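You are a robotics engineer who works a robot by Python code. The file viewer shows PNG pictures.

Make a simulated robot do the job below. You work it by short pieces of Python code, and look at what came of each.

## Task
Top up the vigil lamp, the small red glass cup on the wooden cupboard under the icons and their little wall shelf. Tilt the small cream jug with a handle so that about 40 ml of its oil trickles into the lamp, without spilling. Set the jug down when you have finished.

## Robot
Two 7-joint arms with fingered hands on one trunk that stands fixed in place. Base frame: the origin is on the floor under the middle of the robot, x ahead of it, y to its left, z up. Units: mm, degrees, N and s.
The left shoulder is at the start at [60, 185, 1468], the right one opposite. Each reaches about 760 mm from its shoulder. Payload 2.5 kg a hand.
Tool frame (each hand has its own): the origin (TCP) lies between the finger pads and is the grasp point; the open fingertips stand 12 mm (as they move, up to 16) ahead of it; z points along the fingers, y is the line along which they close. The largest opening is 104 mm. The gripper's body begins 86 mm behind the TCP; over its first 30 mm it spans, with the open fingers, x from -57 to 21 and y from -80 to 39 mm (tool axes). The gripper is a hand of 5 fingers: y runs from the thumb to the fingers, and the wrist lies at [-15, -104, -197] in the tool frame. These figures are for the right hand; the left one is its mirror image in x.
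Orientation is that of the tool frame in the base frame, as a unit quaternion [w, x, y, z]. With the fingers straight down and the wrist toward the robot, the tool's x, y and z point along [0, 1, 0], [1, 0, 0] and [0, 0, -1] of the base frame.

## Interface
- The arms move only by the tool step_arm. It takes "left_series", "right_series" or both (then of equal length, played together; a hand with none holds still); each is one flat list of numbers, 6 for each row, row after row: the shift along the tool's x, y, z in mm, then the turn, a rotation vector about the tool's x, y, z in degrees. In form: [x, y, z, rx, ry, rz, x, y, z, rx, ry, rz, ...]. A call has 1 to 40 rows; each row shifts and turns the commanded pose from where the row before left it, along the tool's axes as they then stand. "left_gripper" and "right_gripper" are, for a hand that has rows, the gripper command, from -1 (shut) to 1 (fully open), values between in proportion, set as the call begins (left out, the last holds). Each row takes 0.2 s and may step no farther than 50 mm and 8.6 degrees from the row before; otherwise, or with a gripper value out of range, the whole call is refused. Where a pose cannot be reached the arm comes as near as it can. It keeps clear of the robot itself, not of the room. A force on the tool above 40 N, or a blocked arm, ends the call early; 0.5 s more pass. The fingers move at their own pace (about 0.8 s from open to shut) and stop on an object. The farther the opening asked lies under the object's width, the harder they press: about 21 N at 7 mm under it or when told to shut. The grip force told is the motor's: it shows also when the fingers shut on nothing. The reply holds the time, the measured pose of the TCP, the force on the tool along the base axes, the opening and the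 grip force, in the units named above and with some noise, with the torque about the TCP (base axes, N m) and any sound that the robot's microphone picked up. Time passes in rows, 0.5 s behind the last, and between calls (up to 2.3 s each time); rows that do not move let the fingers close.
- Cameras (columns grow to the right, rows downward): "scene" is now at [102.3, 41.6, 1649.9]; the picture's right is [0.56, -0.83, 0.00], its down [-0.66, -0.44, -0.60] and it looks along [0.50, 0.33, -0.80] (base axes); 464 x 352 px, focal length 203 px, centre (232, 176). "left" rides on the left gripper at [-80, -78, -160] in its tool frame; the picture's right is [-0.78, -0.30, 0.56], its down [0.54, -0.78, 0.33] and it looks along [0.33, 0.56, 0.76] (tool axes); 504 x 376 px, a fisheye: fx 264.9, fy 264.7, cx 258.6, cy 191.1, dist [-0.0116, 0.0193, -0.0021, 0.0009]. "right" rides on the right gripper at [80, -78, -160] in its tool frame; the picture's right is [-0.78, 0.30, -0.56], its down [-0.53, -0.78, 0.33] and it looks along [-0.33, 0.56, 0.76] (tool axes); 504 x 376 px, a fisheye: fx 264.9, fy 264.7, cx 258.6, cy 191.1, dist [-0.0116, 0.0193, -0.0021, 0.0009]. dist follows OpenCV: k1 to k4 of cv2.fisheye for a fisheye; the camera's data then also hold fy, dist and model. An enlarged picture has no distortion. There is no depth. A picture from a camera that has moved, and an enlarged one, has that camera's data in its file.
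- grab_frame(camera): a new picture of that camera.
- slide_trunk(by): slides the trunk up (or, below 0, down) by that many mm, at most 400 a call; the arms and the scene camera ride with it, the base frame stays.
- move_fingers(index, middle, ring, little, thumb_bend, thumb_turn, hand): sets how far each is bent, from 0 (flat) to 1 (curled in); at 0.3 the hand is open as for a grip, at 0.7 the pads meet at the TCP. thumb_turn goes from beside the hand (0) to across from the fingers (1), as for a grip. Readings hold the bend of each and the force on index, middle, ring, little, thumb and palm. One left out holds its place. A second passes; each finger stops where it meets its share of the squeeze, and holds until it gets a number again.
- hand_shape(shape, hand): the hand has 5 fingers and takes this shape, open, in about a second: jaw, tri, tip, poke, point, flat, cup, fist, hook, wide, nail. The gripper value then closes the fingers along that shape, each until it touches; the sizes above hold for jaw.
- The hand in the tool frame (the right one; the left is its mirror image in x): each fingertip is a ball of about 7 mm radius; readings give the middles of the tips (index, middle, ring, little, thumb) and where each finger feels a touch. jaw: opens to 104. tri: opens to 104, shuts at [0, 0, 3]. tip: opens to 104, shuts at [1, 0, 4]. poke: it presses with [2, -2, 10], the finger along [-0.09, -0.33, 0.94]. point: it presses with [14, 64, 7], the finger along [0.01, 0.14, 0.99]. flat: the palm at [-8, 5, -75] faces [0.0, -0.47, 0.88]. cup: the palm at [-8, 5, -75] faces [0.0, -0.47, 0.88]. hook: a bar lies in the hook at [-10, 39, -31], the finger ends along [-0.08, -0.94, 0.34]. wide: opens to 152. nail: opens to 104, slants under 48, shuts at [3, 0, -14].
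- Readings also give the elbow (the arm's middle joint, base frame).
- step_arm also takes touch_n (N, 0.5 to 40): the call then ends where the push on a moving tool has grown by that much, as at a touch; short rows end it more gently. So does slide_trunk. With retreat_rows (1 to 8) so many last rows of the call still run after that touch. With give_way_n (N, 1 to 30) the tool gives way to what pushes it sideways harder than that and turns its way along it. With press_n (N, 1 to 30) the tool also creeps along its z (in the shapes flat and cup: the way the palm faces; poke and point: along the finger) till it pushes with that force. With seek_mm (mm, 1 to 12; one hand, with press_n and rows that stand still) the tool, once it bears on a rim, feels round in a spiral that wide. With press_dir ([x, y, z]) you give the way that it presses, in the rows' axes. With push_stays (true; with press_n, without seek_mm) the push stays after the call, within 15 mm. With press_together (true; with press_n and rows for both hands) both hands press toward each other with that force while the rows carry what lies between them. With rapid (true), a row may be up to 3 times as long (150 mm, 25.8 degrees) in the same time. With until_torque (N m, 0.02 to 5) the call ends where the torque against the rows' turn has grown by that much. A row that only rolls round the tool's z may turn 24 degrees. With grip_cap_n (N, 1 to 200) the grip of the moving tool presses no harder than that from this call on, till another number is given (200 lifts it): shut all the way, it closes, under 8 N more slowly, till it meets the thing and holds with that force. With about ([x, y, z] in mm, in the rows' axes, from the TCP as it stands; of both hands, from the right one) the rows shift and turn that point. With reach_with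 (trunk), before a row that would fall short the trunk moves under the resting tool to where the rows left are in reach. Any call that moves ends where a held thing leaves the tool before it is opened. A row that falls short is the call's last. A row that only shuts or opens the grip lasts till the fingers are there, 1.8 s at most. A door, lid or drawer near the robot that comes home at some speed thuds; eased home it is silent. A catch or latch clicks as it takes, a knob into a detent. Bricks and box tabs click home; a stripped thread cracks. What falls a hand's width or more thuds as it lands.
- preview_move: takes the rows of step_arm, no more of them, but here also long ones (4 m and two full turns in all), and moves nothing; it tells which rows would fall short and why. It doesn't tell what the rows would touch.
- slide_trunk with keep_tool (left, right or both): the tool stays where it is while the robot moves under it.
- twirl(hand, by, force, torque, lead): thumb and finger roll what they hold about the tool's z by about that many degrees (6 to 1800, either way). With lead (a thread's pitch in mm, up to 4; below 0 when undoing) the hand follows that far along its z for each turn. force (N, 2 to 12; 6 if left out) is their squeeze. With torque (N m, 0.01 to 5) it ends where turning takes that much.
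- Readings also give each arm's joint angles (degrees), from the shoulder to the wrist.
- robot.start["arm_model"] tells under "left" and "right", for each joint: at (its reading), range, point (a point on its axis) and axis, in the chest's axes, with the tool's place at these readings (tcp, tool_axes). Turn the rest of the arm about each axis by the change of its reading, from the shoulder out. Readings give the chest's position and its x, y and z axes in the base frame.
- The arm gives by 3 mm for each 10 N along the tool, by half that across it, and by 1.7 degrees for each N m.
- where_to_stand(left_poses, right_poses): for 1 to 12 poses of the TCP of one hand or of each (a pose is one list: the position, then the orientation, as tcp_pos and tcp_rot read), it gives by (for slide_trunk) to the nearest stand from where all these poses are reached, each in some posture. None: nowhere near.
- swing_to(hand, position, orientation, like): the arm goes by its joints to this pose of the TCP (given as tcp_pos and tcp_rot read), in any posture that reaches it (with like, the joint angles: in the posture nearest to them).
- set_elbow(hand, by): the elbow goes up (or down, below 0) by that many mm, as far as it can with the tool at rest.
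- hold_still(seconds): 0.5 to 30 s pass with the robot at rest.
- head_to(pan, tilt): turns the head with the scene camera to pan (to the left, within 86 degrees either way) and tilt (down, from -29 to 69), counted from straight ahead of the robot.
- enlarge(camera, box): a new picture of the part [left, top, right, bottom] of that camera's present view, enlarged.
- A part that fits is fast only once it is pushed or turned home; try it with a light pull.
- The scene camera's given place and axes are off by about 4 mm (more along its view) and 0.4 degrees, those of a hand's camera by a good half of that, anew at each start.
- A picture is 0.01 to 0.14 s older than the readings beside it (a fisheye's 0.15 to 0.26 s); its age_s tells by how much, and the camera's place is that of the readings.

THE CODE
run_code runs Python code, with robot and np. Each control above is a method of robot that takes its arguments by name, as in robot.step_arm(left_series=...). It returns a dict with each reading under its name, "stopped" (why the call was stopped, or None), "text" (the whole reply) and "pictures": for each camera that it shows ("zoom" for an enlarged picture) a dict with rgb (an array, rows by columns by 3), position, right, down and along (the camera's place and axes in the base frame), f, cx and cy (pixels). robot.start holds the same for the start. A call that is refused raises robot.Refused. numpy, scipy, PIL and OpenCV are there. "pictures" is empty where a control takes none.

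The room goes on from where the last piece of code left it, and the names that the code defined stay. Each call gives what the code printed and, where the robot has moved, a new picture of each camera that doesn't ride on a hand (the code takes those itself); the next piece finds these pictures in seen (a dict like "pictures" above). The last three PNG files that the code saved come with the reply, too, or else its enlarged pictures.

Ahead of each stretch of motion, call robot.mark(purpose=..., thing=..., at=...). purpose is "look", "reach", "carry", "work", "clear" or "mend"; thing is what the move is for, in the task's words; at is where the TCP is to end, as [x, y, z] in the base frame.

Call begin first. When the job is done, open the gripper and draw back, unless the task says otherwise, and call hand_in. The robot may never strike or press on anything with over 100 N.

Request:
begin()

```text
The code runs in /workdir/runs/start0.
t: 0.0
left_tcp_pos: [245.1, 331.3, 1527.3]
left_tcp_rot: [-0.001, 0.707, 0.707, 0.001]
left_wrist_force: [-0.1, 0.4, -0.2]
left_moment: [0.04, 0.0, -0.01]
left_width: 103.7
left_grip_force: 0.0
left_shape: jaw
left_bend: [0.3, 0.3, 0.3, 0.3, 0.3, 0.97]
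left_finger forces: [0.1, 0.0, 0.0, 0.0, 0.0, 0.0]
left_fingertips: [[-6.4, 58.1, 2.4], [10.7, 59.2, 3.3], [28.5, 60.1, -0.1], [42.8, 57.2, -18.6], [-0.9, -58.6, 2.6]]
left_joint angles: [56.1, 100.7, 9.8, 116.3, 113.3, -110.7, 29.7]
left_elbow: [26.4, 451.5, 1513.6]
right_tcp_pos: [432.0, 22.0, 1499.9]
right_tcp_rot: [-0.001, 0.707, 0.708, 0.0]
right_wrist_force: [-1.3, -0.4, 0.3]
right_moment: [0.02, -0.03, 0.0]
right_width: 103.6
right_grip_force: 0.1
right_shape: jaw
right_bend: [0.3, 0.3, 0.3, 0.3, 0.3, 0.97]
right_finger forces: [0.0, 0.1, 0.0, 0.1, 0.0, 0.0]
right_fingertips: [[5.9, 57.7, 2.9], [-10.5, 58.8, 3.6], [-28.7, 59.6, 0.4], [-42.5, 57.7, -18.8], [0.1, -58.8, 2.5]]
right_joint angles: [150.1, 11.6, -114.5, 90.7, -66.4, 71.7, -109.7]
right_elbow: [201.7, -220.2, 1695.1]
trunk travel left (down, up): [-863.0, 77.0]
chest position: [-0.7, 1.6, 1467.2]
chest axes: [[1.0, -0.0002, 0.0], [0.0002, 1.0, 0.0], [0.0, 0.0, 1.0]]
head pan, tilt: [33.8, 53.0]
at 0 s; pictures: scene
```

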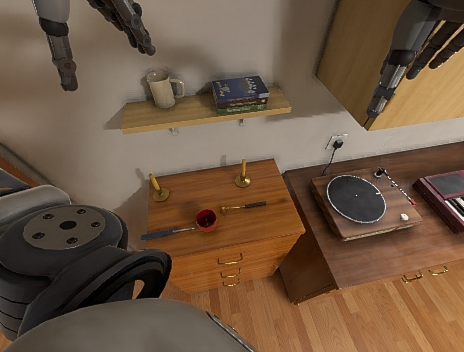

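```python
import numpy as np, cv2
from PIL import Image
print(robot.start.keys())
print(robot.start['arm_model'])
p=robot.start['pictures']['scene']
print({k:v for k,v in p.items() if k!='rgb'})
def save(img,name): Image.fromarray(img).save(name)
z1=robot.enlarge(camera='scene',box=[130,55,210,125])
z2=robot.enlarge(camera='scene',box=[130,150,290,270])
z3=robot.enlarge(camera='scene',box=[180,195,240,245])
for z in (z1,z2,z3):
    print(z['text'])
    print({k:v for k,v in z['pictures']['zoom'].items() if k!='rgb'}, z['pictures']['zoom']['rgb'].shape)
```

```text
dict_keys(['stopped', 'text', 't', 'left_tcp_pos', 'left_tcp_rot', 'left_wrist_force', 'left_moment', 'left_width', 'left_grip_force', 'left_shape', 'left_bend', 'left_finger forces', 'left_fingertips', 'left_joint angles', 'left_elbow', 'right_tcp_pos', 'right_tcp_rot', 'right_wrist_force', 'right_moment', 'right_width', 'right_grip_force', 'right_shape', 'right_bend', 'right_finger forces', 'right_fingertips', 'right_joint angles', 'right_elbow', 'trunk travel left (down, up)', 'chest position', 'chest axes', 'head pan, tilt', 'pictures', 'arm_model'])
{'left': {'at': [56.13, 100.67, 9.78, 116.3, 113.29, -110.69, 29.7], 'range': [[-66.0, 170.0], [-23.0, 147.0], [-147.0, 147.0], [2.0, 144.0], [-164.0, 164.0], [-115.0, 115.0], [-172.0, 172.0]], 'point': [[60.0, 126.2, 0.0], [60.0, 185.0, 0.0], [47.5, 264.6, 8.4], [26.7, 449.7, 46.1], [63.8, 428.5, 120.2], [141.0, 346.5, 256.5], [174.1, 346.5, 212.6]], 'axis': [[0.0, -1.0, 0.0], [0.5573, 0.0, 0.8303], [0.1538, -0.9827, -0.1032], [0.8988, 0.1825, -0.3986], [-0.4362, 0.4636, -0.7712], [-0.3959, -0.8685, -0.2983], [-0.6019, 0.0001, 0.7986]], 'slides': [False, False, False, False, False, False, False], 'tcp': [245.4, 331.5, 59.3], 'tool_axes': [[0.0002, 1.0, 0.0],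 [1.0, -0.0002, 0.0001], [0.0001, 0.0, -1.0]]}, 'right': {'at': [150.12, 11.63, -114.54, 90.74, -66.36, 71.65, -109.69], 'range': [[-66.0, 170.0], [-23.0, 147.0], [-147.0, 147.0], [2.0, 144.0], [-164.0, 164.0], [-115.0, 115.0], [-172.0, 172.0]], 'point': [[60.0, -126.2, 0.0], [60.0, -185.0, 0.0], [99.5, -201.3, 68.8], [200.7, -221.6, 228.4], [247.6, -151.1, 240.4], [326.3, 6.9, 230.0], [359.4, 6.9, 186.1]], 'axis': [[0.0, -1.0, 0.0], [0.8671, 0.0, -0.4981], [0.4879, -0.2016, 0.8493], [-0.7471, 0.4068, 0.5257], [0.4451, 0.8935, -0.0588], [-0.7518, 0.3372, -0.5667], [0.6019, -0.0001, -0.7986]], 'slides': [False, False, False, False, False, False, False], 'tcp': [430.8, 21.9, 32.8], 'tool_axes': [[0.0002, 1.0, 0.0], [1.0, -0.0002, 0.0001], [0.0001, 0.0, -1.0]]}}
{'position': array([ 102.3,   41.6, 1649.9]), 'right': array([ 0.5556, -0.8314,  0.    ]), 'down': array([-0.6643, -0.4439, -0.6014]), 'along': array([ 0.5   ,  0.3342, -0.7989]), 'f': 202.9, 'cx': 232.0, 'cy': 176.0, 'age_s': 0.04}
5.03 times; it has an f, cx and cy of its own
{'position': array([ 102.3,   41.6, 1649.9]), 'right': array([ 0.5556, -0.8314,  0.    ]), 'down': array([-0.6643, -0.4439, -0.6014]), 'along': array([ 0.5   ,  0.3342, -0.7989]), 'f': 1020.5, 'cx': 543.8, 'cy': 608.5, 'age_s': 0.04} (352, 464, 3)
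2.90 times; it has an f, cx and cy of its own
{'position': array([ 102.3,   41.6, 1649.9]), 'right': array([ 0.5556, -0.8314,  0.    ]), 'down': array([-0.6643, -0.4439, -0.6014]), 'along': array([ 0.5   ,  0.3342, -0.7989]), 'f': 588.6, 'cx': 295.8, 'cy': 77.4, 'age_s': 0.04} (352, 464, 3)
7.04 times; it has an f, cx and cy of its own
{'position': array([ 102.3,   41.6, 1649.9]), 'right': array([ 0.5556, -0.8314,  0.    ]), 'down': array([-0.6643, -0.4439, -0.6014]), 'along': array([ 0.5   ,  0.3342, -0.7989]), 'f': 1428.8, 'cx': 386.9, 'cy': -133.8, 'age_s': 0.04} (352, 464, 3)
at 0 s; pictures: 002_zoom.png, 003_zoom.png, 004_zoom.png
```

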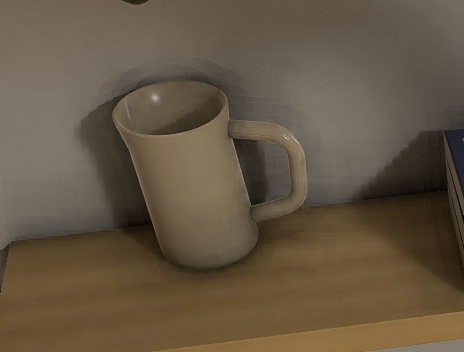

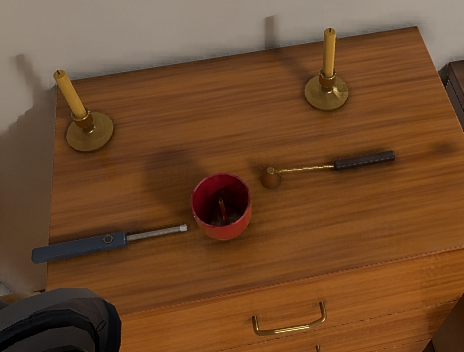

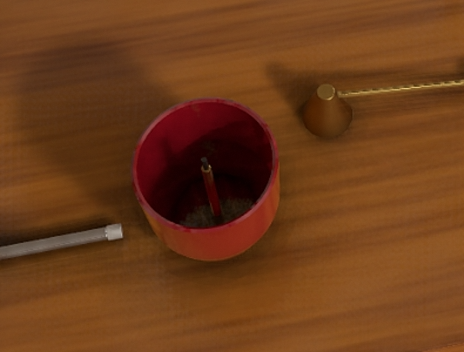

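```python
S0=robot.start['pictures']['scene']
Z_jug0=z1['pictures']['zoom']; Z_top0=z2['pictures']['zoom']; Z_lamp0=z3['pictures']['zoom']
L0=robot.grab_frame(camera='left')['pictures']['left']
R0=robot.grab_frame(camera='right')['pictures']['right']
for p in (L0,R0): print({k:v for k,v in p.items() if k!='rgb'})
def big(p,name,s=2):
    img=cv2.resize(p['rgb'],None,fx=s,fy=s,interpolation=cv2.INTER_CUBIC); save(img,name)
big(L0,'L0.png');big(R0,'R0.png');big(S0,'S0.png')
```

```text
{'position': array([ 167.4,  249.9, 1687.3]), 'right': array([-0.2966, -0.7754, -0.5576]), 'down': array([-0.7768,  0.5355, -0.3316]), 'along': array([ 0.5557,  0.3348, -0.761 ]), 'f': 264.9, 'cx': 258.6, 'cy': 191.1, 'fy': 264.7, 'dist': array([-0.0116,  0.0193, -0.0021,  0.0009]), 'model': 'fisheye', 'age_s': 0.228}
{'position': array([ 353.4,  101.8, 1660.5]), 'right': array([ 0.2958, -0.7765,  0.5565]), 'down': array([-0.7764, -0.5348, -0.3337]), 'along': array([ 0.5567, -0.3333, -0.7609]), 'f': 264.9, 'cx': 258.6, 'cy': 191.1, 'fy': 264.7, 'dist': array([-0.0116,  0.0193, -0.0021,  0.0009]), 'model': 'fisheye', 'age_s': 0.215}
at 0 s; pictures: L0.png, R0.png, S0.png
```

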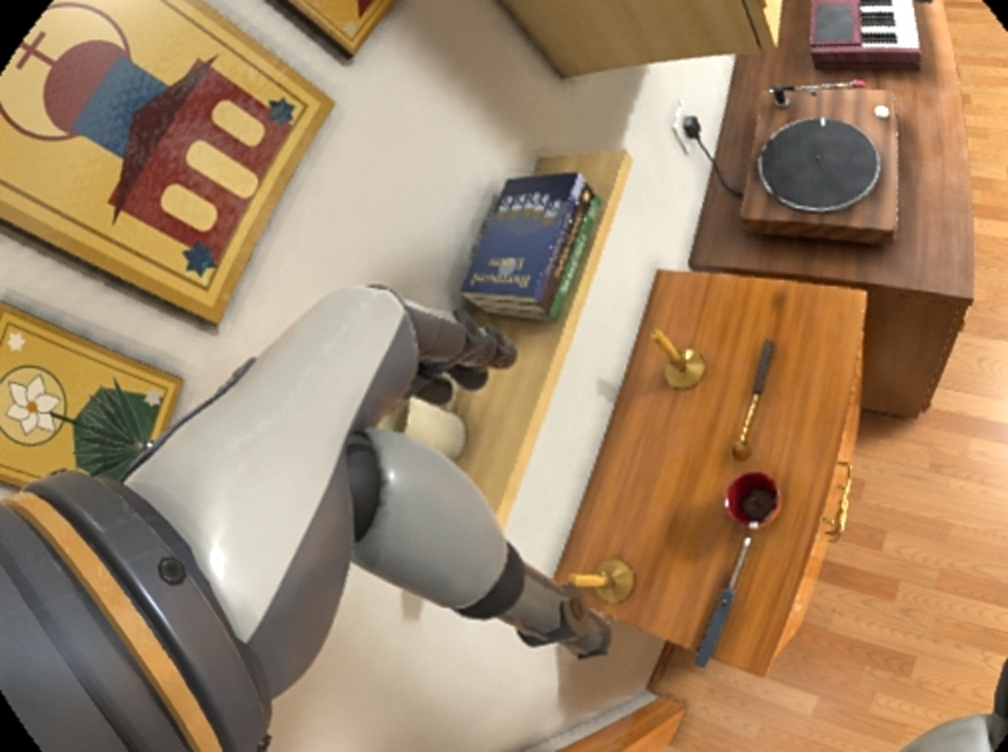

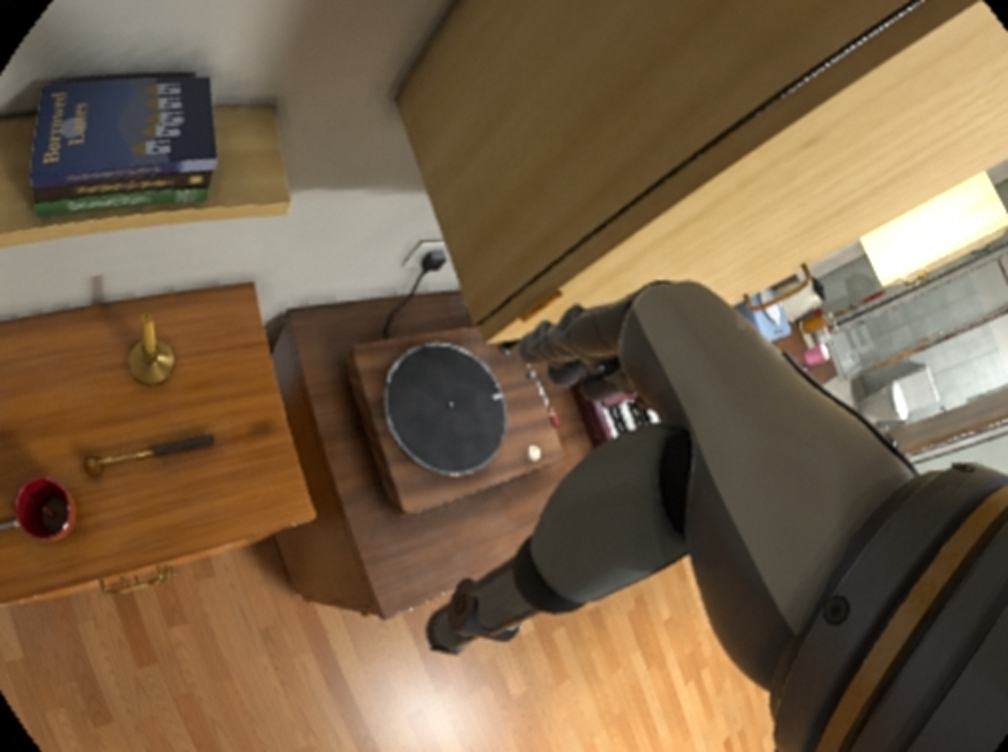

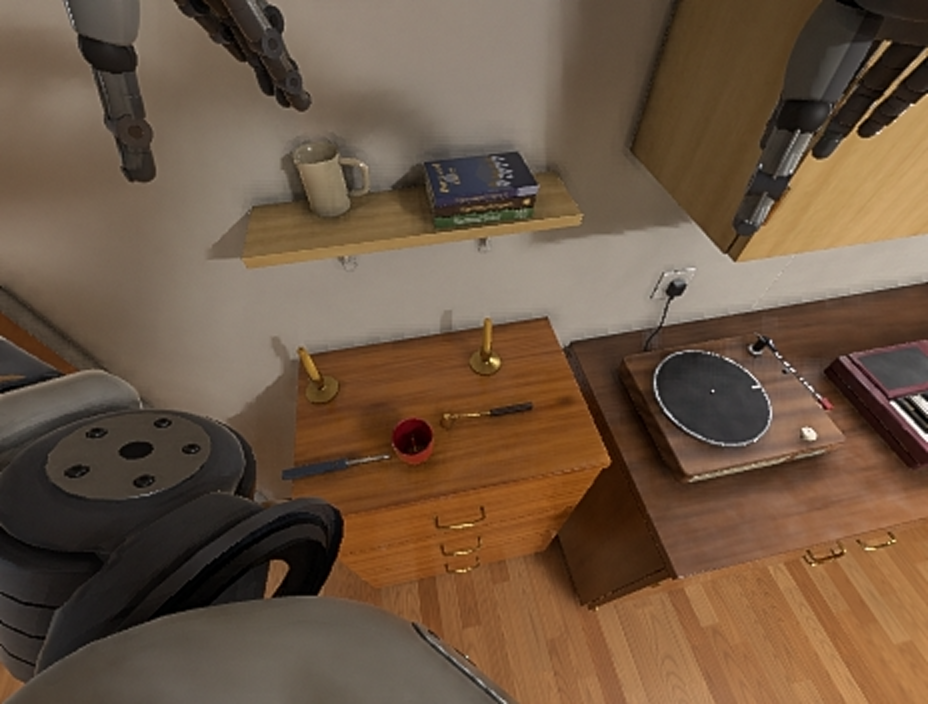

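```python
from scipy.spatial.transform import Rotation as Rot
from scipy.optimize import least_squares
def Rcam(p):
    R=np.array([p['right'],p['down'],p['along']]).T
    U,_,Vt=np.linalg.svd(R); return U@Vt
def ray(p,u,v):
    if p.get('model')=='fisheye':
        K=np.array([[p['f'],0,p['cx']],[0,p['fy'],p['cy']],[0,0,1.]])
        x=(u-p['cx'])/p['f']; y=(v-p['cy'])/p['fy']; td=np.hypot(x,y); k=p['dist']; t=td
        for _ in range(20):
            t=td/(1+k[0]*t**2+k[1]*t**4+k[2]*t**6+k[3]*t**8)
        d=np.array([x/td*np.sin(t),y/td*np.sin(t),np.cos(t)])
    else:
        d=np.array([(u-p['cx'])/p['f'],(v-p['cy'])/p.get('fy',p['f']),1.])
    d=Rcam(p)@d
    return np.array(p['position'],float),d/np.linalg.norm(d)
def proj(p,X):
    X=np.atleast_2d(X)
    c=(X-p['position'])@Rcam(p)
    if p.get('model')=='fisheye':
        r=np.hypot(c[:,0],c[:,1]); t=np.arctan2(r,c[:,2]); k=p['dist']
        td=t*(1+k[0]*t**2+k[1]*t**4+k[2]*t**6+k[3]*t**8)
        return np.c_[p['cx']+p['f']*td*c[:,0]/r,p['cy']+p['fy']*td*c[:,1]/r]
    return np.c_[p['cx']+p['f']*c[:,0]/c[:,2],p['cy']+p.get('fy',p['f'])*c[:,1]/c[:,2]]
def tri(*obs):
    A=np.zeros((3,3));b=np.zeros(3);rs=[ray(*o) for o in obs]
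    for o,d in rs:
        M=np.eye(3)-np.outer(d,d);A+=M;b+=M@o
    X=np.linalg.solve(A,b)
    return X.round(1),[round(float(np.linalg.norm(np.cross(X-o,d))),1) for o,d in rs]
def onz(p,u,v,z):
    o,d=ray(p,u,v); return o+d*(z-o[2])/d[2]
h=lambda p,u,v:(p,(u+.5)/2-.5,(v+.5)/2-.5)
print('cup back right',tri(h(S0,548,318),h(L0,658,270),h(R0,254,283)))
print('cup front right',tri(h(S0,610,461),h(L0,866,291),h(R0,315,516)))
print('shelf front right top',tri(h(S0,583,214),h(L0,627,151),h(R0,289,202)))
print('shelf back right top',tri(h(S0,562,171),h(L0,539,158),h(R0,275,107)))
print('lamp rim',tri(h(S0,412,437),h(L0,752,499),h(R0,42,508)))
print('candle R top',tri(h(S0,488,320),h(L0,657,334),h(R0,147,318)))
print('candle L top',tri(h(S0,302,349),h(L0,572,580)))
print('snuffer top',tri(h(S0,446,416),h(L0,740,446),h(R0,89,463)))
print('wall cab corner',tri(h(S0,735,262),h(R0,487,343)))
print('wall cab corner back',tri(h(S0,632,150),h(R0,397,98),h(L0,562,77)))
ZL_lamp=robot.enlarge(camera='left',box=[345,220,405,280])['pictures']['zoom']
ZR_lamp=robot.enlarge(camera='right',box=[0,225,60,285])['pictures']['zoom']
ZL_jug=robot.enlarge(camera='left',box=[180,175,260,255])['pictures']['zoom']
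for p in (ZL_lamp,ZR_lamp,ZL_jug): print({k:v for k,v in p.items() if k!='rgb'},p['rgb'].shape)
```

```text
cup back right (array([780.5, 252.6, 892.1]), [7.7, 2.0, 8.3])
cup front right (array([511.5, -18.1, 892. ]), [5.9, 3.8, 7.5])
shelf front right top (array([ 649.5,  197.6, 1282.6]), [6.3, 3.1, 6.7])
shelf back right top (array([ 746.9,  284.6, 1279. ]), [11.7, 4.1, 8.0])
lamp rim (array([316.5, 307.9, 961.9]), [6.2, 1.3, 6.0])
candle R top (array([ 570.3,  305.1, 1047.1]), [5.6, 3.2, 6.2])
candle L top (array([ 321.9,  569.4, 1026.5]), [3.0, 3.0])
snuffer top (array([399.1, 290.5, 934.3]), [6.2, 1.5, 7.4])
wall cab corner (array([ 636.3,  -18.6, 1299.4]), [3.7, 3.7])
wall cab corner back (array([ 834. ,  193.4, 1305.5]), [5.1, 6.2, 2.1])
{'position': array([ 167.4,  249.9, 1687.3]), 'right': array([-0.2966, -0.7754, -0.5576]), 'down': array([-0.7768,  0.5355, -0.3316]), 'along': array([ 0.5557,  0.3348, -0.761 ]), 'f': 1644.0, 'cx': -559.5, 'cy': -164.9, 'age_s': 0.228} (504, 504, 3)
{'position': array([ 353.4,  101.8, 1660.5]), 'right': array([ 0.2958, -0.7765,  0.5565]), 'down': array([-0.7764, -0.5348, -0.3337]), 'along': array([ 0.5567, -0.3333, -0.7609]), 'f': 802.8, 'cx': 1257.4, 'cy': -41.1, 'age_s': 0.215} (504, 504, 3)
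{'position': array([ 167.4,  249.9, 1687.3]), 'right': array([-0.2966, -0.7754, -0.5576]), 'down': array([-0.7768,  0.5355, -0.3316]), 'along': array([ 0.5557,  0.3348, -0.761 ]), 'f': 1586.0, 'cx': 495.3, 'cy': 99.9, 'age_s': 0.228} (504, 504, 3)
at 0 s; pictures: 007_zoom.png, 008_zoom.png, 009_zoom.png
```

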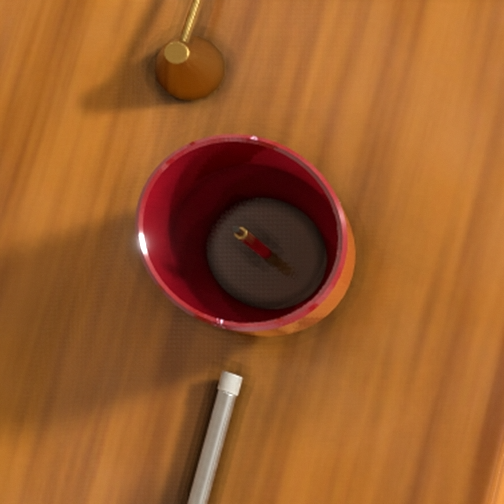

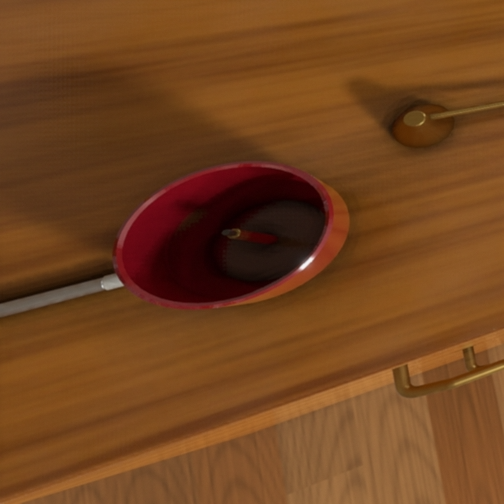

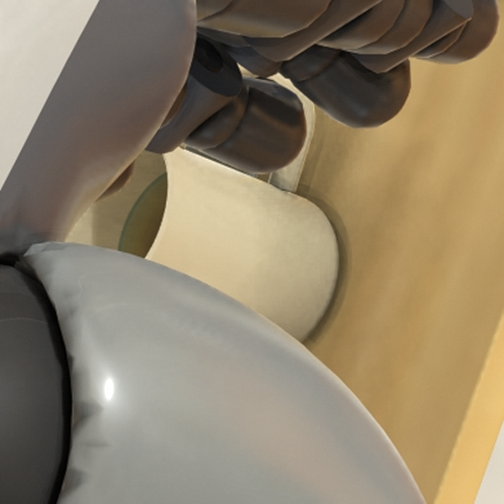

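```python
import os,glob
cur={'scene':S0,'left':L0,'right':R0}
def zoom_at(cam,X,half=25,p=None):
    p=p or cur[cam]
    u,v=proj(p,X)[0]; H,W=p['rgb'].shape[:2]
    hx=half; hy=half*(352/464 if cam=='scene' else 1)
    u=min(max(u,hx),W-hx); v=min(max(v,hy),H-hy)
    box=[int(round(u-hx)),int(round(v-hy)),int(round(u+hx)),int(round(v+hy))]
    return robot.enlarge(camera=cam,box=box)['pictures']['zoom']
def crop(z,X,r=100,s=1.5):
    u,v=proj(z,X)[0]; u0=int(round(u-r)); v0=int(round(v-r))
    M=np.array([[s,0,-u0*s+(s-1)/2],[0,s,-v0*s+(s-1)/2]])
    img=cv2.warpAffine(z['rgb'],M,(int(2*r*s),int(2*r*s)),flags=cv2.INTER_CUBIC)
    q=dict(z); q['rgb']=img; q['f']=z['f']*s; q['cx']=z['cx']*s+M[0,2]; q['cy']=z['cy']*s+M[1,2]
    if 'fy' in q: q['fy']=z['fy']*s
    return q
feats={'cbr':[780.5,252.6,892.1],'cfr':[511.5,-18.1,892.],'sfr':[649.5,197.6,1282.6],'snuf':[399.1,290.5,934.3],'candR':[570.3,305.1,1047.1],'wick':[316,308,950]}
C={}
for k,X in feats.items():
    for cam in ('scene','left','right'):
        C[k,cam]=crop(zoom_at(cam,np.array(X),half=40),np.array(X),r=75,s=2)
ks=list(feats)
for j in range(2):
    save(np.vstack([np.hstack([C[k,c]['rgb'] for c in ('scene','left','right')]) for k in ks[3*j:3*j+3]]),f'm{j}.png')
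```

```text
at 0 s; pictures: m0.png, m1.png
```

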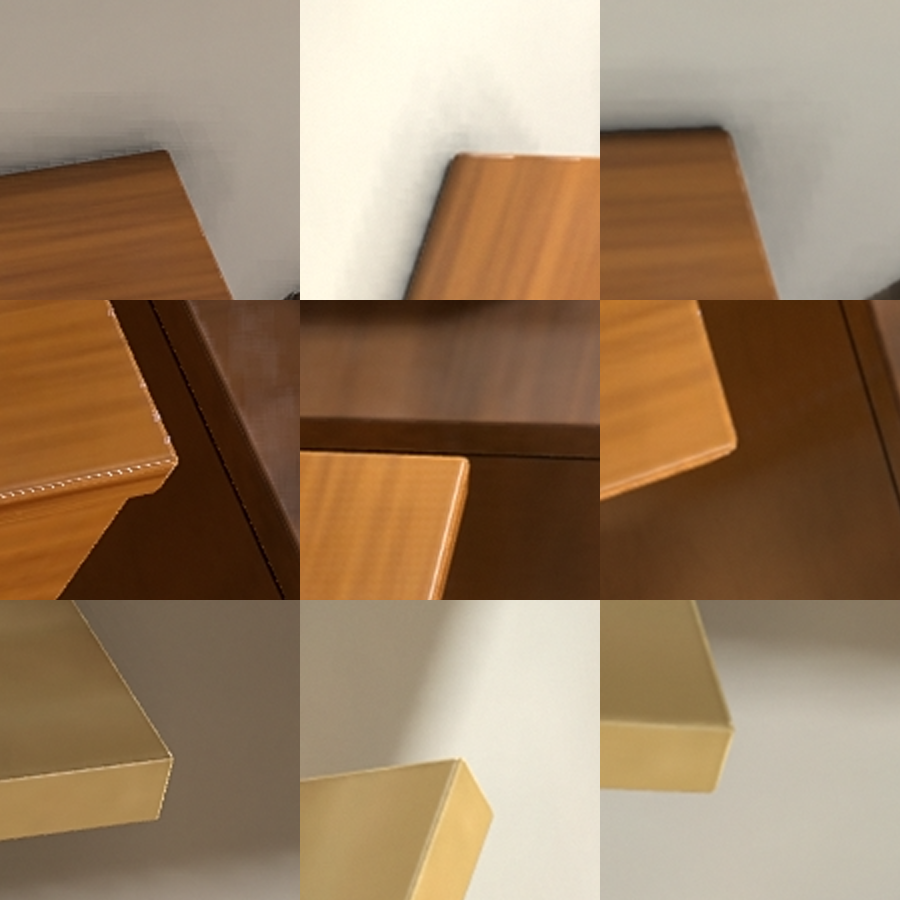

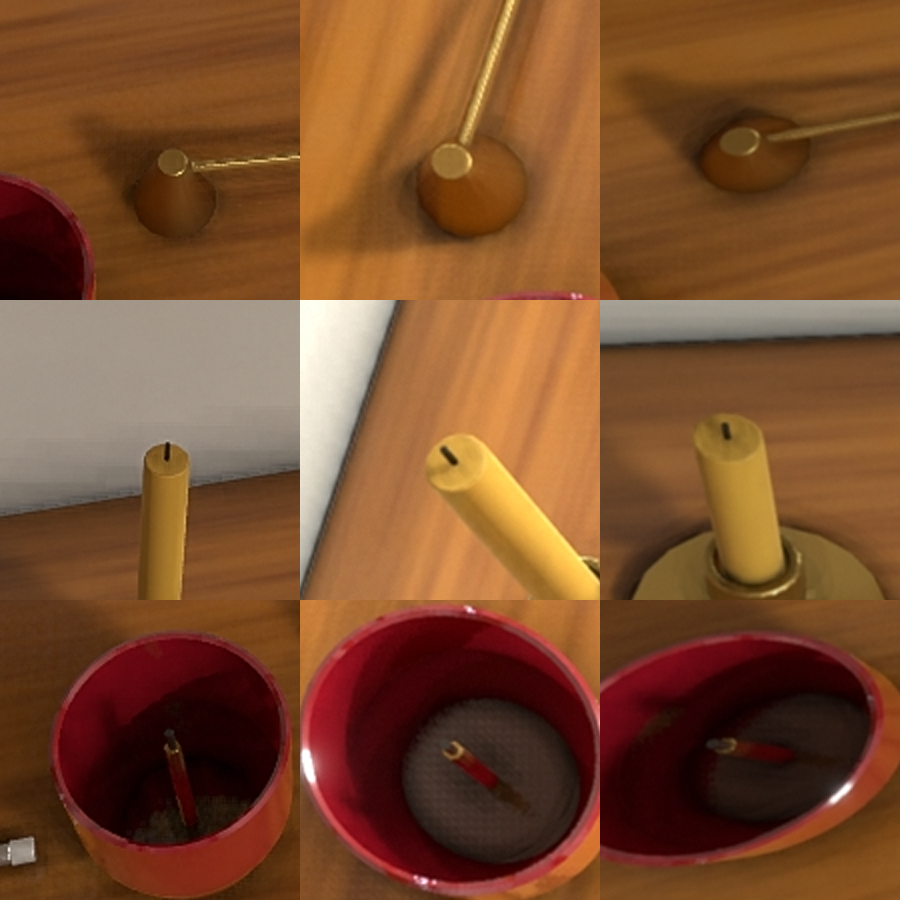

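```python
picks={'cbr':[(167,150),(155,153),(127,127)],'cfr':[(177,160),(168,158),(137,146)],'sfr':[(172,157),(160,158),(133,126)],
'snuf':[(172,161),(152,161),(140,141)],'candR':[(167,159),(154,163),(127,138)],'wick':[(172,146),(154,150),(128,145)]}
OBS=[] # (feature, cam, picture, u, v)
for k,l in picks.items():
    for c,(u,v) in zip(('scene','left','right'),l): OBS.append((k,c,C[k,c],u,v))
    print(k,tri(*[(C[k,c],u,v) for c,(u,v) in zip(('scene','left','right'),l)]))
f2={'spin':tri(h(S0,712,391),h(L0,818,157),h(R0,451,404))[0],
'knob':tri(h(S0,809,433),h(L0,882,111),h(R0,534,453))[0],
'bookfr':tri(h(S0,539,184),h(L0,581,173),h(R0,216,157))[0],
'bookfl':tri(h(S0,433,198),h(L0,541,303),h(R0,32,179))[0],
'cabback':np.array([834,193,1305.]),
'bookbl':tri(h(S0,424,162),h(L0,463,291),h(R0,42,85))[0]}
print(f2)
for k,X in f2.items():
    for cam in ('scene','left','right'):
        C[k,cam]=crop(zoom_at(cam,np.array(X),half=40),np.array(X),r=75,s=2)
ks=list(f2)
for j in range(2):
    save(np.vstack([np.hstack([C[k,c]['rgb'] for c in ('scene','left','right')]) for k in ks[3*j:3*j+3]]),f'm{j}.png')
```

```text
cbr (array([781.3, 253.2, 893.7]), [7.5, 3.2, 8.4])
cfr (array([511.1, -21.1, 888.9]), [6.8, 3.7, 6.3])
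sfr (array([ 652.5,  197.3, 1279.9]), [4.8, 2.5, 5.4])
snuf (array([402. , 292. , 923.2]), [6.5, 2.4, 5.9])
candR (array([ 571.7,  306.3, 1042.9]), [6.4, 2.0, 6.1])
wick (array([316.5, 306.4, 957.1]), [6.0, 2.3, 5.2])
{'spin': array([ 812. , -150. ,  862.3]), 'knob': array([ 828.9, -351.2,  847.8]), 'bookfr': array([ 603. ,  255.8, 1335.2]), 'bookfl': array([ 496.3,  359. , 1330.7]), 'cabback': array([ 834.,  193., 1305.]), 'bookbl': array([ 563.5,  426.5, 1336.8])}
at 0 s; pictures: m0.png, m1.png
```

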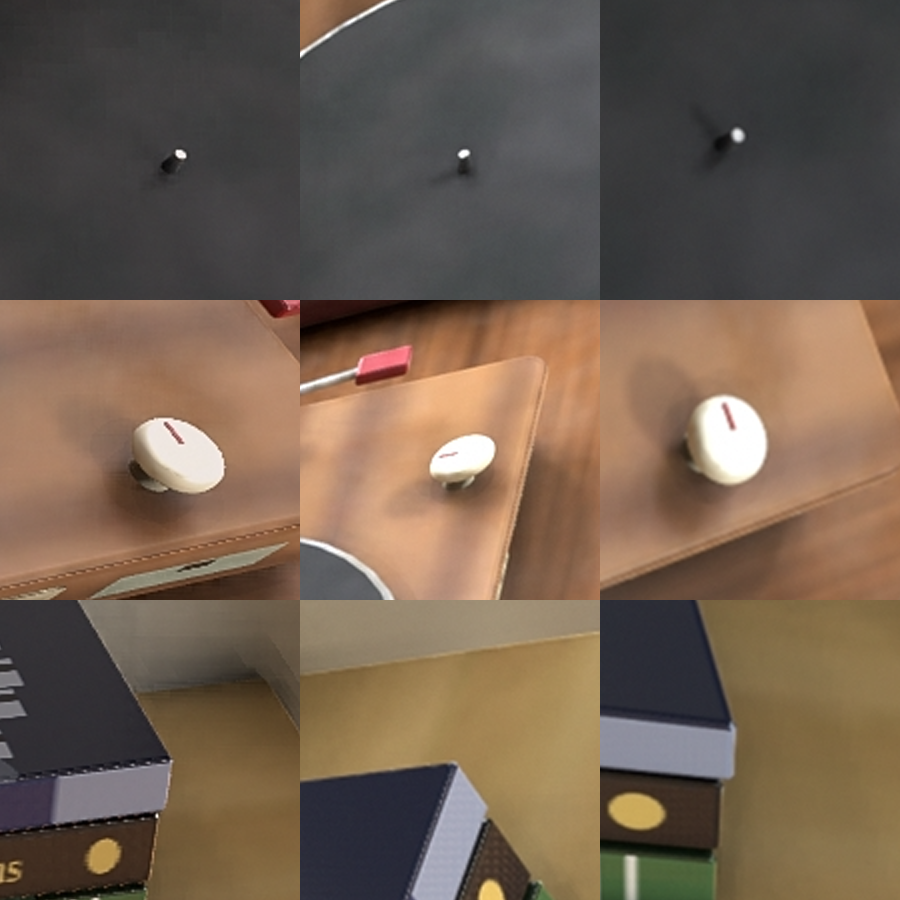

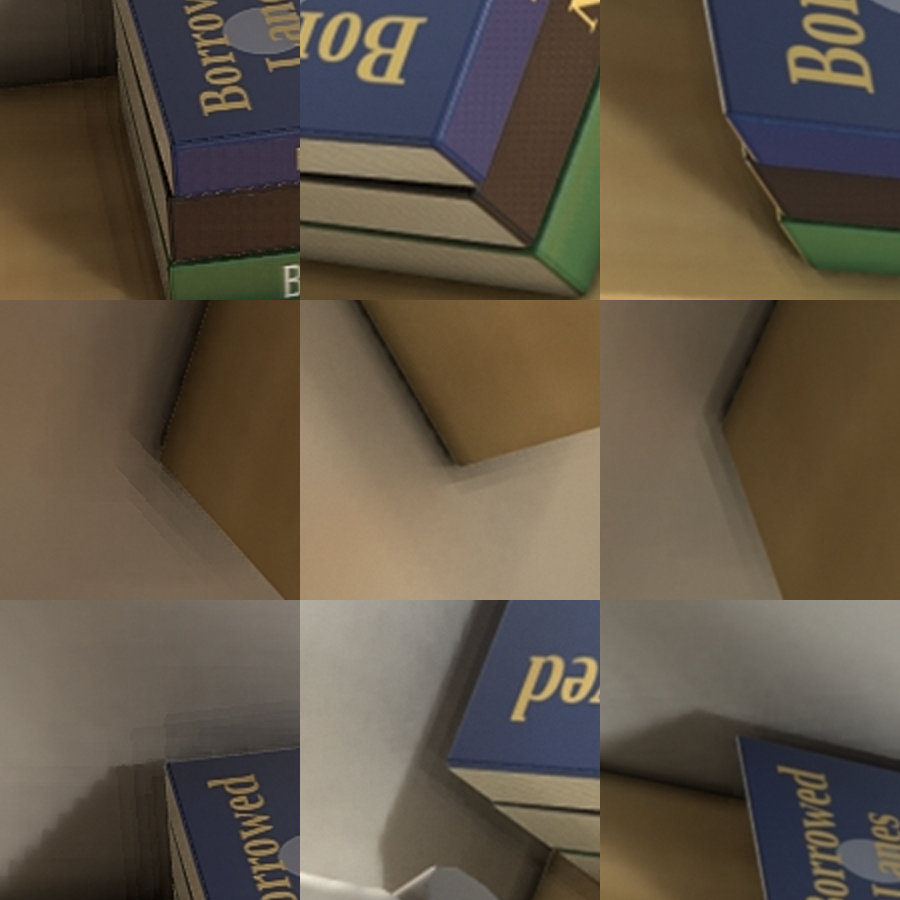

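```python
picks2={'spin':[(180,154),(164,154),(137,135)],'knob':[(174,132),(148,155),(128,116)],'bookfr':[(170,160),(156,163),(134,125)],
'bookfl':[(173,141),(138,140),(123,113)],'cabback':[(160,158),(160,165),(123,127)],'bookbl':[(166,162),(148,167),(136,136)]}
for k,l in picks2.items():
    for c,(u,v) in zip(('scene','left','right'),l): OBS.append((k,c,C[k,c],u,v))
CAL={c:np.zeros(6) for c in ('scene','left','right')}
def corr(p,c,cal=None):
    cal=CAL[c] if cal is None else cal
    R=Rcam(p); q=dict(p)
    q['position']=np.array(p['position'])+R@cal[:3]
    R2=R@Rot.from_rotvec(np.radians(cal[3:])).as_matrix()
    q['right'],q['down'],q['along']=R2.T
    return q
def bundle(OBS,extra=None,verbose=True):
    names=sorted(set(o[0] for o in OBS)); idx={n:i for i,n in enumerate(names)}
    X0=np.array([tri(*[(corr(o[2],o[1]),o[3],o[4]) for o in OBS if o[0]==n])[0] for n in names])
    cams=['scene','left','right']
    sig={'scene':np.array([3,3,5,.3,.3,.3]),'left':np.array([1.8,1.8,3,.2,.2,.2]),'right':np.array([1.8,1.8,3,.2,.2,.2])}
    def res(x):
        cal={c:x[6*i:6*i+6] for i,c in enumerate(cams)}; X=x[18:].reshape(-1,3); r=[]
        for n,c,p,u,v in OBS:
            o,d=ray(corr(p,c,cal[c]),u,v); e=X[idx[n]]-o; r+=list(np.cross(e/np.linalg.norm(e),d)/0.0006)
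        for c in cams: r+=list(cal[c]/sig[c])
        if extra: r+=extra({n:X[idx[n]] for n in names})
        return np.array(r)
    s=least_squares(res,np.r_[np.concatenate([CAL[c] for c in cams]),X0.ravel()],loss='soft_l1',f_scale=2)
    cov=np.linalg.inv(s.jac.T@s.jac); sd=np.sqrt(np.diag(cov))
    for i,c in enumerate(cams):
        CAL[c]=s.x[6*i:6*i+6]; print(c,CAL[c].round(2),sd[6*i:6*i+6].round(2))
    P={n:s.x[18:].reshape(-1,3)[idx[n]] for n in names}
    if verbose:
        for n in names: print(n,P[n].round(1),sd[18+3*idx[n]:21+3*idx[n]].round(1),tri(*[(corr(o[2],o[1]),o[3],o[4]) for o in OBS if o[0]==n])[1])
    return P
ex=lambda P:[(P['cbr'][2]-P['cfr'][2])/1,(P['bookfr'][2]-P['bookfl'][2])/1,(P['bookbl'][2]-P['bookfl'][2])/1]
P=bundle(OBS,ex)
Zj=robot.enlarge(camera='scene',box=[135,60,195,115])['pictures']['zoom']
print(Zj['f'],Zj['rgb'].shape)
big(Zj,'Zj.png',2)
```

```text
scene [-1.34  0.5   1.34  0.32 -0.45  0.06] [1.59 2.12 2.1  0.16 0.15 0.15]
left [-0.67 -0.45  0.58  0.06 -0.11 -0.3 ] [1.42 1.53 1.91 0.14 0.15 0.15]
right [ 0.38  0.71  0.33 -0.27  0.16  0.03] [1.53 1.44 2.15 0.16 0.15 0.14]
bookbl [ 566.7  431.4 1333.9] [4.1 3.3 4.3] [0.3, 0.2, 0.2]
bookfl [ 498.5  360.5 1334.6] [3.4 2.6 4.2] [0.1, 0.0, 0.1]
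bookfr [ 605.6  258.  1333.4] [4.4 2.  4.2] [0.2, 0.2, 0.2]
cabback [ 829.9  196.  1306.2] [7.4 2.2 5. ] [0.1, 0.0, 0.1]
candR [ 568.6  306.6 1049.4] [4.5 2.7 7.6] [0.1, 0.4, 0.3]
cbr [774.2 254.  904.9] [7.2 2.9 9.7] [0.2, 0.3, 0.4]
cfr [506.  -16.  904.9] [4.2 3.2 9.7] [0.2, 0.2, 0.1]
knob [ 818.2 -332.7  871.1] [ 8.6  7.1 11.3] [0.3, 0.2, 0.2]
sfr [ 650.2  198.7 1282.7] [5.  1.9 4.9] [0.1, 0.0, 0.0]
snuf [400.  291.7 933.4] [3.1 2.7 9. ] [0.1, 0.1, 0.0]
spin [ 803.2 -145.4  875.4] [ 8.1  4.8 10.9] [0.1, 0.1, 0.0]
wick [315.6 305.8 966.5] [2.5 2.7 8.5] [0.1, 0.1, 0.1]
1298.9 (352, 464, 3)
at 0 s; pictures: Zj.png
```

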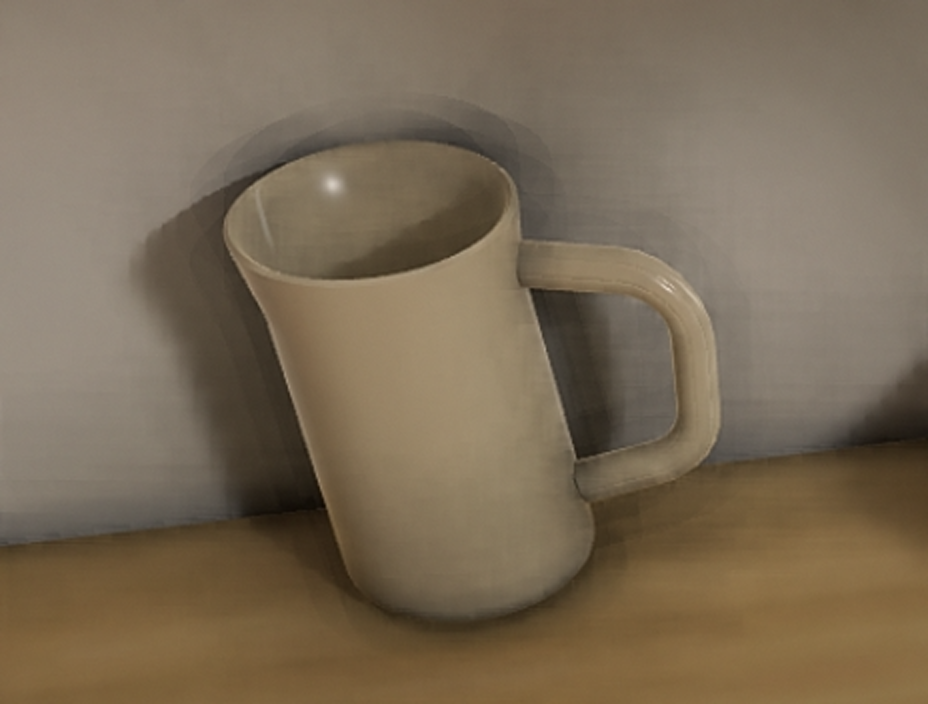

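```python
Zjc=corr(Zj,'scene'); ZLjc=corr(ZL_jug,'left')
hh=lambda u,v:((u+.5)/2-.5,(v+.5)/2-.5)
zs=P['sfr'][2]
def line_dist(p,u,v,c):
    o,d=ray(p,u,v); n=np.array([-d[1],d[0]]); n/=np.linalg.norm(n); return abs((c-o[:2])@n)
def res(x):
    c=x[:2]; r=x[2]; H=x[3]; rr=x[4]; out=[]
    for uv in [(272,330),(300,420),(340,550),(532,300),(575,450),(592,512)]: out.append(line_dist(Zjc,*hh(*uv),c)-r)
    for uv in [(400,141),(470,151),(510,175),(519,200),(495,234),(440,266),(380,282)]: out.append(np.linalg.norm(onz(Zjc,*hh(*uv),zs+H)[:2]-c)-rr)
    for uv in [(400,615),(460,623),(520,610),(575,577)]: out.append(np.linalg.norm(onz(Zjc,*hh(*uv),zs+2)[:2]-c)-(r-1.5))
    for uv in [(330,225),(337,270),(325,310),(303,340)]: out.append(np.linalg.norm(onz(ZLjc,*uv,zs+2)[:2]-c)-(r-1.5))
    for uv in [(167,155),(168,200),(160,235),(152,258)]: out.append(np.linalg.norm(onz(ZLjc,*uv,zs+H)[:2]-c)-rr)
    return out
s=least_squares(res,[420,500,35,110,35]); print(s.x,np.round(s.fun,1))
jc=s.x[:2]; jr=s.x[2]; jH=s.x[3]
for uv in [(225,225),(232,205),(245,188),(262,175),(300,158),(350,145),(310,287),(265,278),(235,255)]:
    X=onz(Zjc,*hh(*uv),zs+jH)[:2]-jc; print(uv,np.linalg.norm(X).round(1),np.degrees(np.arctan2(X[1],X[0])).round(0))
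# oil line
for uv in [(165,175),(135,205),(119,248)]:
    o,d=ray(ZLjc,*uv); 
    ts=np.linspace(300,600,3001); Xs=o+ts[:,None]*d; rr=np.linalg.norm(Xs[:,:2]-jc,axis=1); i=np.where(rr<jr-3)[0][-1]; print('oil',Xs[i]-[*jc,zs])
# wall
w=P['cbr']-P['cfr']; print('wall normal',np.degrees(np.arctan2(w[1],w[0])))
w=P['bookfl']-P['bookfr']; print(np.degrees(np.arctan2(w[1],w[0])))
S0c=corr(S0,'scene')
for n,uv in dict(fl=(244,259),bl=(251,207),br=(562,171),fr=(583,214)).items(): print(n,onz(S0c,*hh(*uv),zs).round(0))
for uv in [(0,545),(325,510),(928,438)]: print('wall',onz(Zjc,*hh(*uv),zs).round(0))
# handle attachments
for uv in [(521,263),(579,482)]:
    o,d=ray(Zjc,*hh(*uv)); ts=np.linspace(400,800,4001); Xs=o+ts[:,None]*d; rr=np.linalg.norm(Xs[:,:2]-jc,axis=1); i=np.where(rr<jr+.3)[0]
    if len(i): X=Xs[i[0]]-[*jc,zs]; print('handle',X,np.degrees(np.arctan2(X[1],X[0])))
```

```text
[429.87766999 495.63004998  26.16584491 105.92620043  23.18501981] [  2.3   2.9   3.8  -2.   -1.   -0.8   3.6   2.7   3.3   4.4   4.9   6.6
   8.    7.4  -7.3  -9.9   5.1   5.9  -8.6  -5.    7.1 -10.3 -13.1  -7.6
  -2.5]
(225, 225) 30.9 139.0
(232, 205) 30.5 124.0
(245, 188) 30.5 110.0
(262, 175) 30.2 99.0
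(300, 158) 29.0 81.0
(350, 145) 27.9 60.0
(310, 287) 33.0 -158.0
(265, 278) 33.2 -176.0
(235, 255) 31.7 163.0
oil [21.17013501  9.24119043 83.67548677]
oil [13.81810099 18.54504453 89.01377333]
oil [-0.88254824 23.1367492  94.43351189]
wall normal 45.18665253324635
136.23417468574652
fl [ 297.  545. 1283.]
bl [ 384.  640. 1283.]
br [ 748.  280. 1283.]
fr [ 652.  199. 1283.]
wall [ 392.  634. 1283.]
wall [ 447.  578. 1283.]
wall [ 555.  473. 1283.]
handle [ 11.75024336 -23.67675065  95.47497945] -63.60582039427194
handle [ 12.49093773 -23.29575779  45.85169859] -61.80026361265011
at 0 s; pictures: none, as the robot has not moved
```

```python
def res(x,zs=zs):
    c=x[:2]; r=x[2]; H=x[3]; rr=x[4]; out=[]
    for uv in [(272,330),(300,420),(340,550),(532,300),(575,450),(592,512)]: out.append(line_dist(Zjc,*hh(*uv),c)-r)
    for uv in [(400,141),(470,151),(510,175),(519,200),(495,234),(440,266),(380,282)]: out.append(np.linalg.norm(onz(Zjc,*hh(*uv),zs+H)[:2]-c)-rr)
    for uv in [(400,615),(460,623),(520,610),(575,577)]: out.append(np.linalg.norm(onz(Zjc,*hh(*uv),zs+2)[:2]-c)-(r-1.5))
    return out
s=least_squares(res,[420,500,35,110,35]); print(s.x,np.round(s.fun,1))
jc=s.x[:2]; jr=s.x[2]; jH=s.x[3]
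def circ(c,r,z,n=72):
    a=np.linspace(0,2*np.pi,n); return np.c_[c[0]+r*np.cos(a),c[1]+r*np.sin(a),np.full(n,z)]
def overlay(p,curves,name,s=2,cols=None):
    img=cv2.resize(p['rgb'],None,fx=s,fy=s,interpolation=cv2.INTER_CUBIC).copy()
    for i,cv in enumerate(curves):
        uv=(proj(p,cv)+.5)*s-.5
        col=(cols[i] if cols else [(0,255,0),(255,0,0),(0,128,255),(255,255,0),(255,0,255),(0,255,255)][i%6])
        if len(uv)==1: cv2.circle(img,tuple(int(round(t)) for t in uv[0]),3,col,1)
        else: cv2.polylines(img,[np.round(uv*16).astype(np.int32)],False,col,1,cv2.LINE_AA,4)
    if name: save(img,name)
    return img
cs=[circ(jc,jr,zs),circ(jc,s.x[4],zs+jH)]
overlay(Zjc,cs,'a.png');overlay(ZLjc,cs,'b.png')
```

```text
[426.09608621 493.93762949  27.26614919 106.79136139  28.75719051] [-1.  -0.5  0.5 -1.1 -0.2  0.   0.2 -0.2 -0.   0.3 -0.5 -0.1  0.4  7.6
 -6.4 -6.9  8.1]
at 0 s; pictures: a.png, b.png
```

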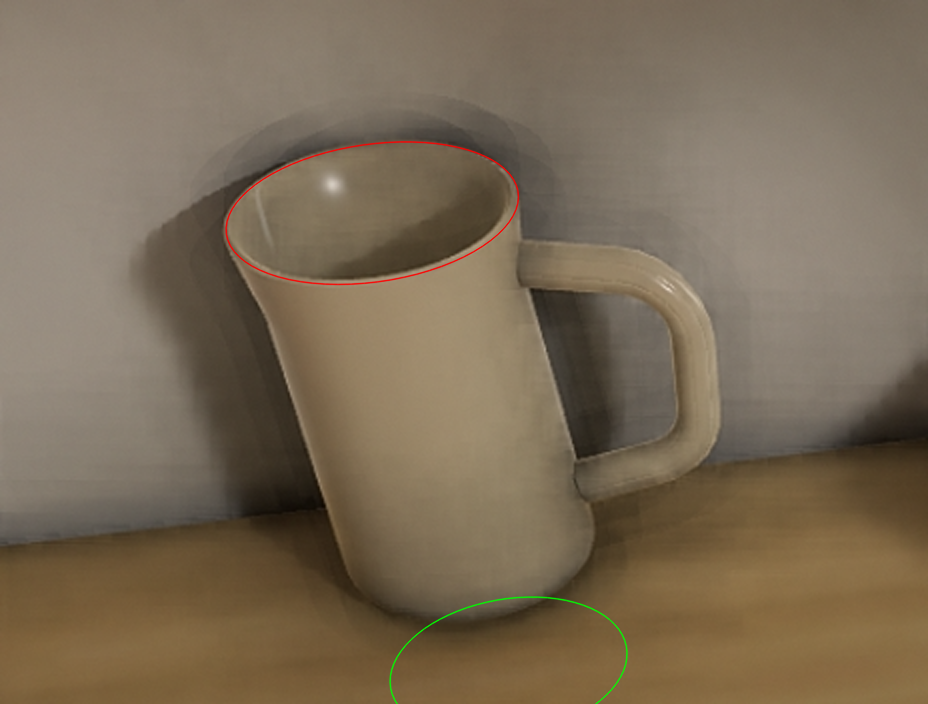

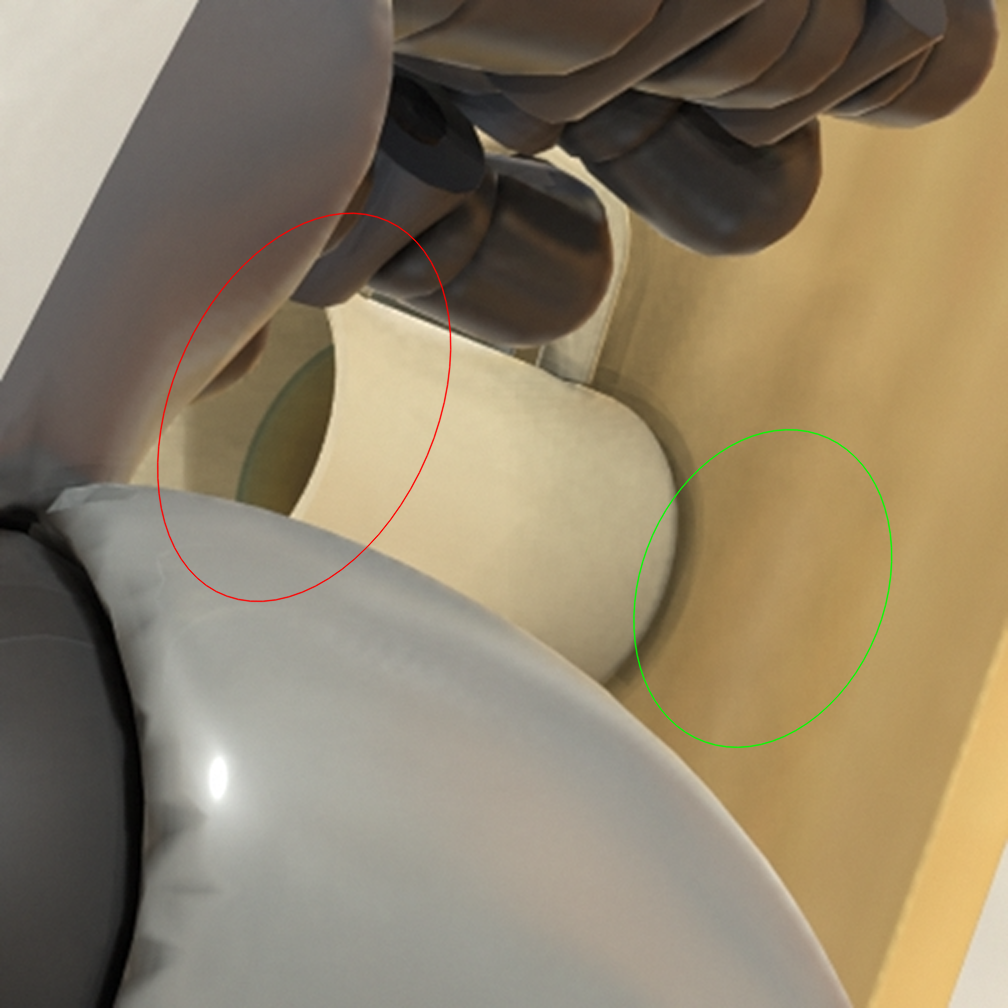

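```python
def res(x):
    c=x[:2]; r=x[2]; H=x[3]; rr=x[4]; z0=x[5]; out=[]
    for uv in [(272,330),(300,420),(340,550),(532,300),(575,450),(592,512)]: out.append(line_dist(Zjc,*hh(*uv),c)-r)
    for uv in [(400,141),(470,151),(510,175),(519,200),(495,234),(440,266),(380,282),(225,225),(245,188),(300,158),(265,278)]: out.append(np.linalg.norm(onz(Zjc,*hh(*uv),z0+H)[:2]-c)-rr)
    for uv in [(400,615),(460,623),(520,610),(575,577)]: out.append(np.linalg.norm(onz(Zjc,*hh(*uv),z0+2)[:2]-c)-(r-2))
    for uv in [(330,225),(337,270),(325,310),(303,340)]: out.append(np.linalg.norm(onz(ZLjc,*uv,z0+2)[:2]-c)-(r-2))
    for uv in [(167,155),(168,200),(160,235),(152,258)]: out.append(np.linalg.norm(onz(ZLjc,*uv,z0+H)[:2]-c)-(rr-2))
    out.append((z0-zs)/2)
    return out
s=least_squares(res,[455,532,30,90,31,zs]); print(s.x,np.round(s.fun,1))
jc=s.x[:2]; jr=s.x[2]; jH=s.x[3]; jrr=s.x[4]
cs=[circ(jc,jr,zs),circ(jc,jrr,zs+jH)]
overlay(Zjc,cs,'a.png');overlay(ZLjc,cs,'b.png')
def hitcyl(p,u,v,c,r,first=True):
    o,d=ray(p,u,v); ts=np.linspace(30,1200,11701); Xs=o+ts[:,None]*d; rr=np.linalg.norm(Xs[:,:2]-c,axis=1); i=np.where(rr<r)[0]
    return Xs[i[0 if first else -1]] if len(i) else None
for uv in [(165,175),(135,205),(119,248)]: print('oil',hitcyl(ZLjc,*uv,jc,jr-2.5,False)-[*jc,zs])
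for uv in [(521,263),(579,482)]:
    X=hitcyl(Zjc,*hh(*uv),jc,jr+.3)-[*jc,zs]; print('handle',X,np.degrees(np.arctan2(X[1],X[0])))
# lamp
ZLl=corr(ZL_lamp,'left'); ZRl=corr(ZR_lamp,'right'); ZSl=corr(Z_lamp0,'scene')
rim={0:(ZLl,[(137,225),(160,165),(225,135),(290,153),(335,205),(343,250),(320,305),(255,332),(190,315),(150,272)]),
1:(ZRl,[(113,258),(135,210),(185,175),(250,162),(305,173),(333,210),(310,265),(250,299),(190,309),(135,295)]),
2:(ZSl,[(132,172),(150,123),(207,98),(260,117),(279,160),(260,207),(205,233),(152,217)])}
def res(x): return [np.linalg.norm(onz(p,*uv,x[2])[:2]-x[:2])-x[3] for p,l in rim.values() for uv in l]
s=least_squares(res,[316,306,970,40]); print(s.x,np.round(s.fun,1)); lamp=s.x
cs=[circ(lamp,lamp[3],lamp[2]),circ(lamp,lamp[3]*.7,905)]
save(np.hstack([overlay(ZLl,cs,None,1),overlay(ZRl,cs,None,1),np.pad(overlay(ZSl,cs,None,1),((0,152),(0,0),(0,0)))]),'c.png')
```

```text
[ 452.37994644  531.02650126   29.03010092   86.3397158    31.66356192
 1281.85846255] [-0.9 -0.3  0.7 -0.5  0.6  0.8 -0.1 -0.5 -0.3  0.  -0.9 -0.7 -0.3 -0.7
  0.3  0.4  0.9  0.4  0.6  0.1  0.6  0.4 -0.9 -1.1 -0.5  0.5 -0.5  0.1
  1.5 -0.4]
oil [26.5027541  -1.103761   52.07420601]
oil [22.8584528  13.36034162 52.85851282]
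oil [11.63982412 23.79545541 52.75150625]
handle [ 17.24379369 -23.72004983  73.193186  ] -53.98392687962098
handle [ 18.47785219 -22.76242202  19.07434987] -50.93134276988579
[315.29648428 306.26230923 971.21713322  37.69798139] [-0.3  0.2  0.4 -0.9 -1.5 -1.2  0.1  0.2  0.  -0.6  0.5  0.2  0.7 -0.4
 -0.6 -0.4  0.7  0.1  0.3  0.6 -1.   0.1 -0.1  0.5  1.1  1.1  0.3 -0.1]
at 0 s; pictures: a.png, b.png, c.png
```

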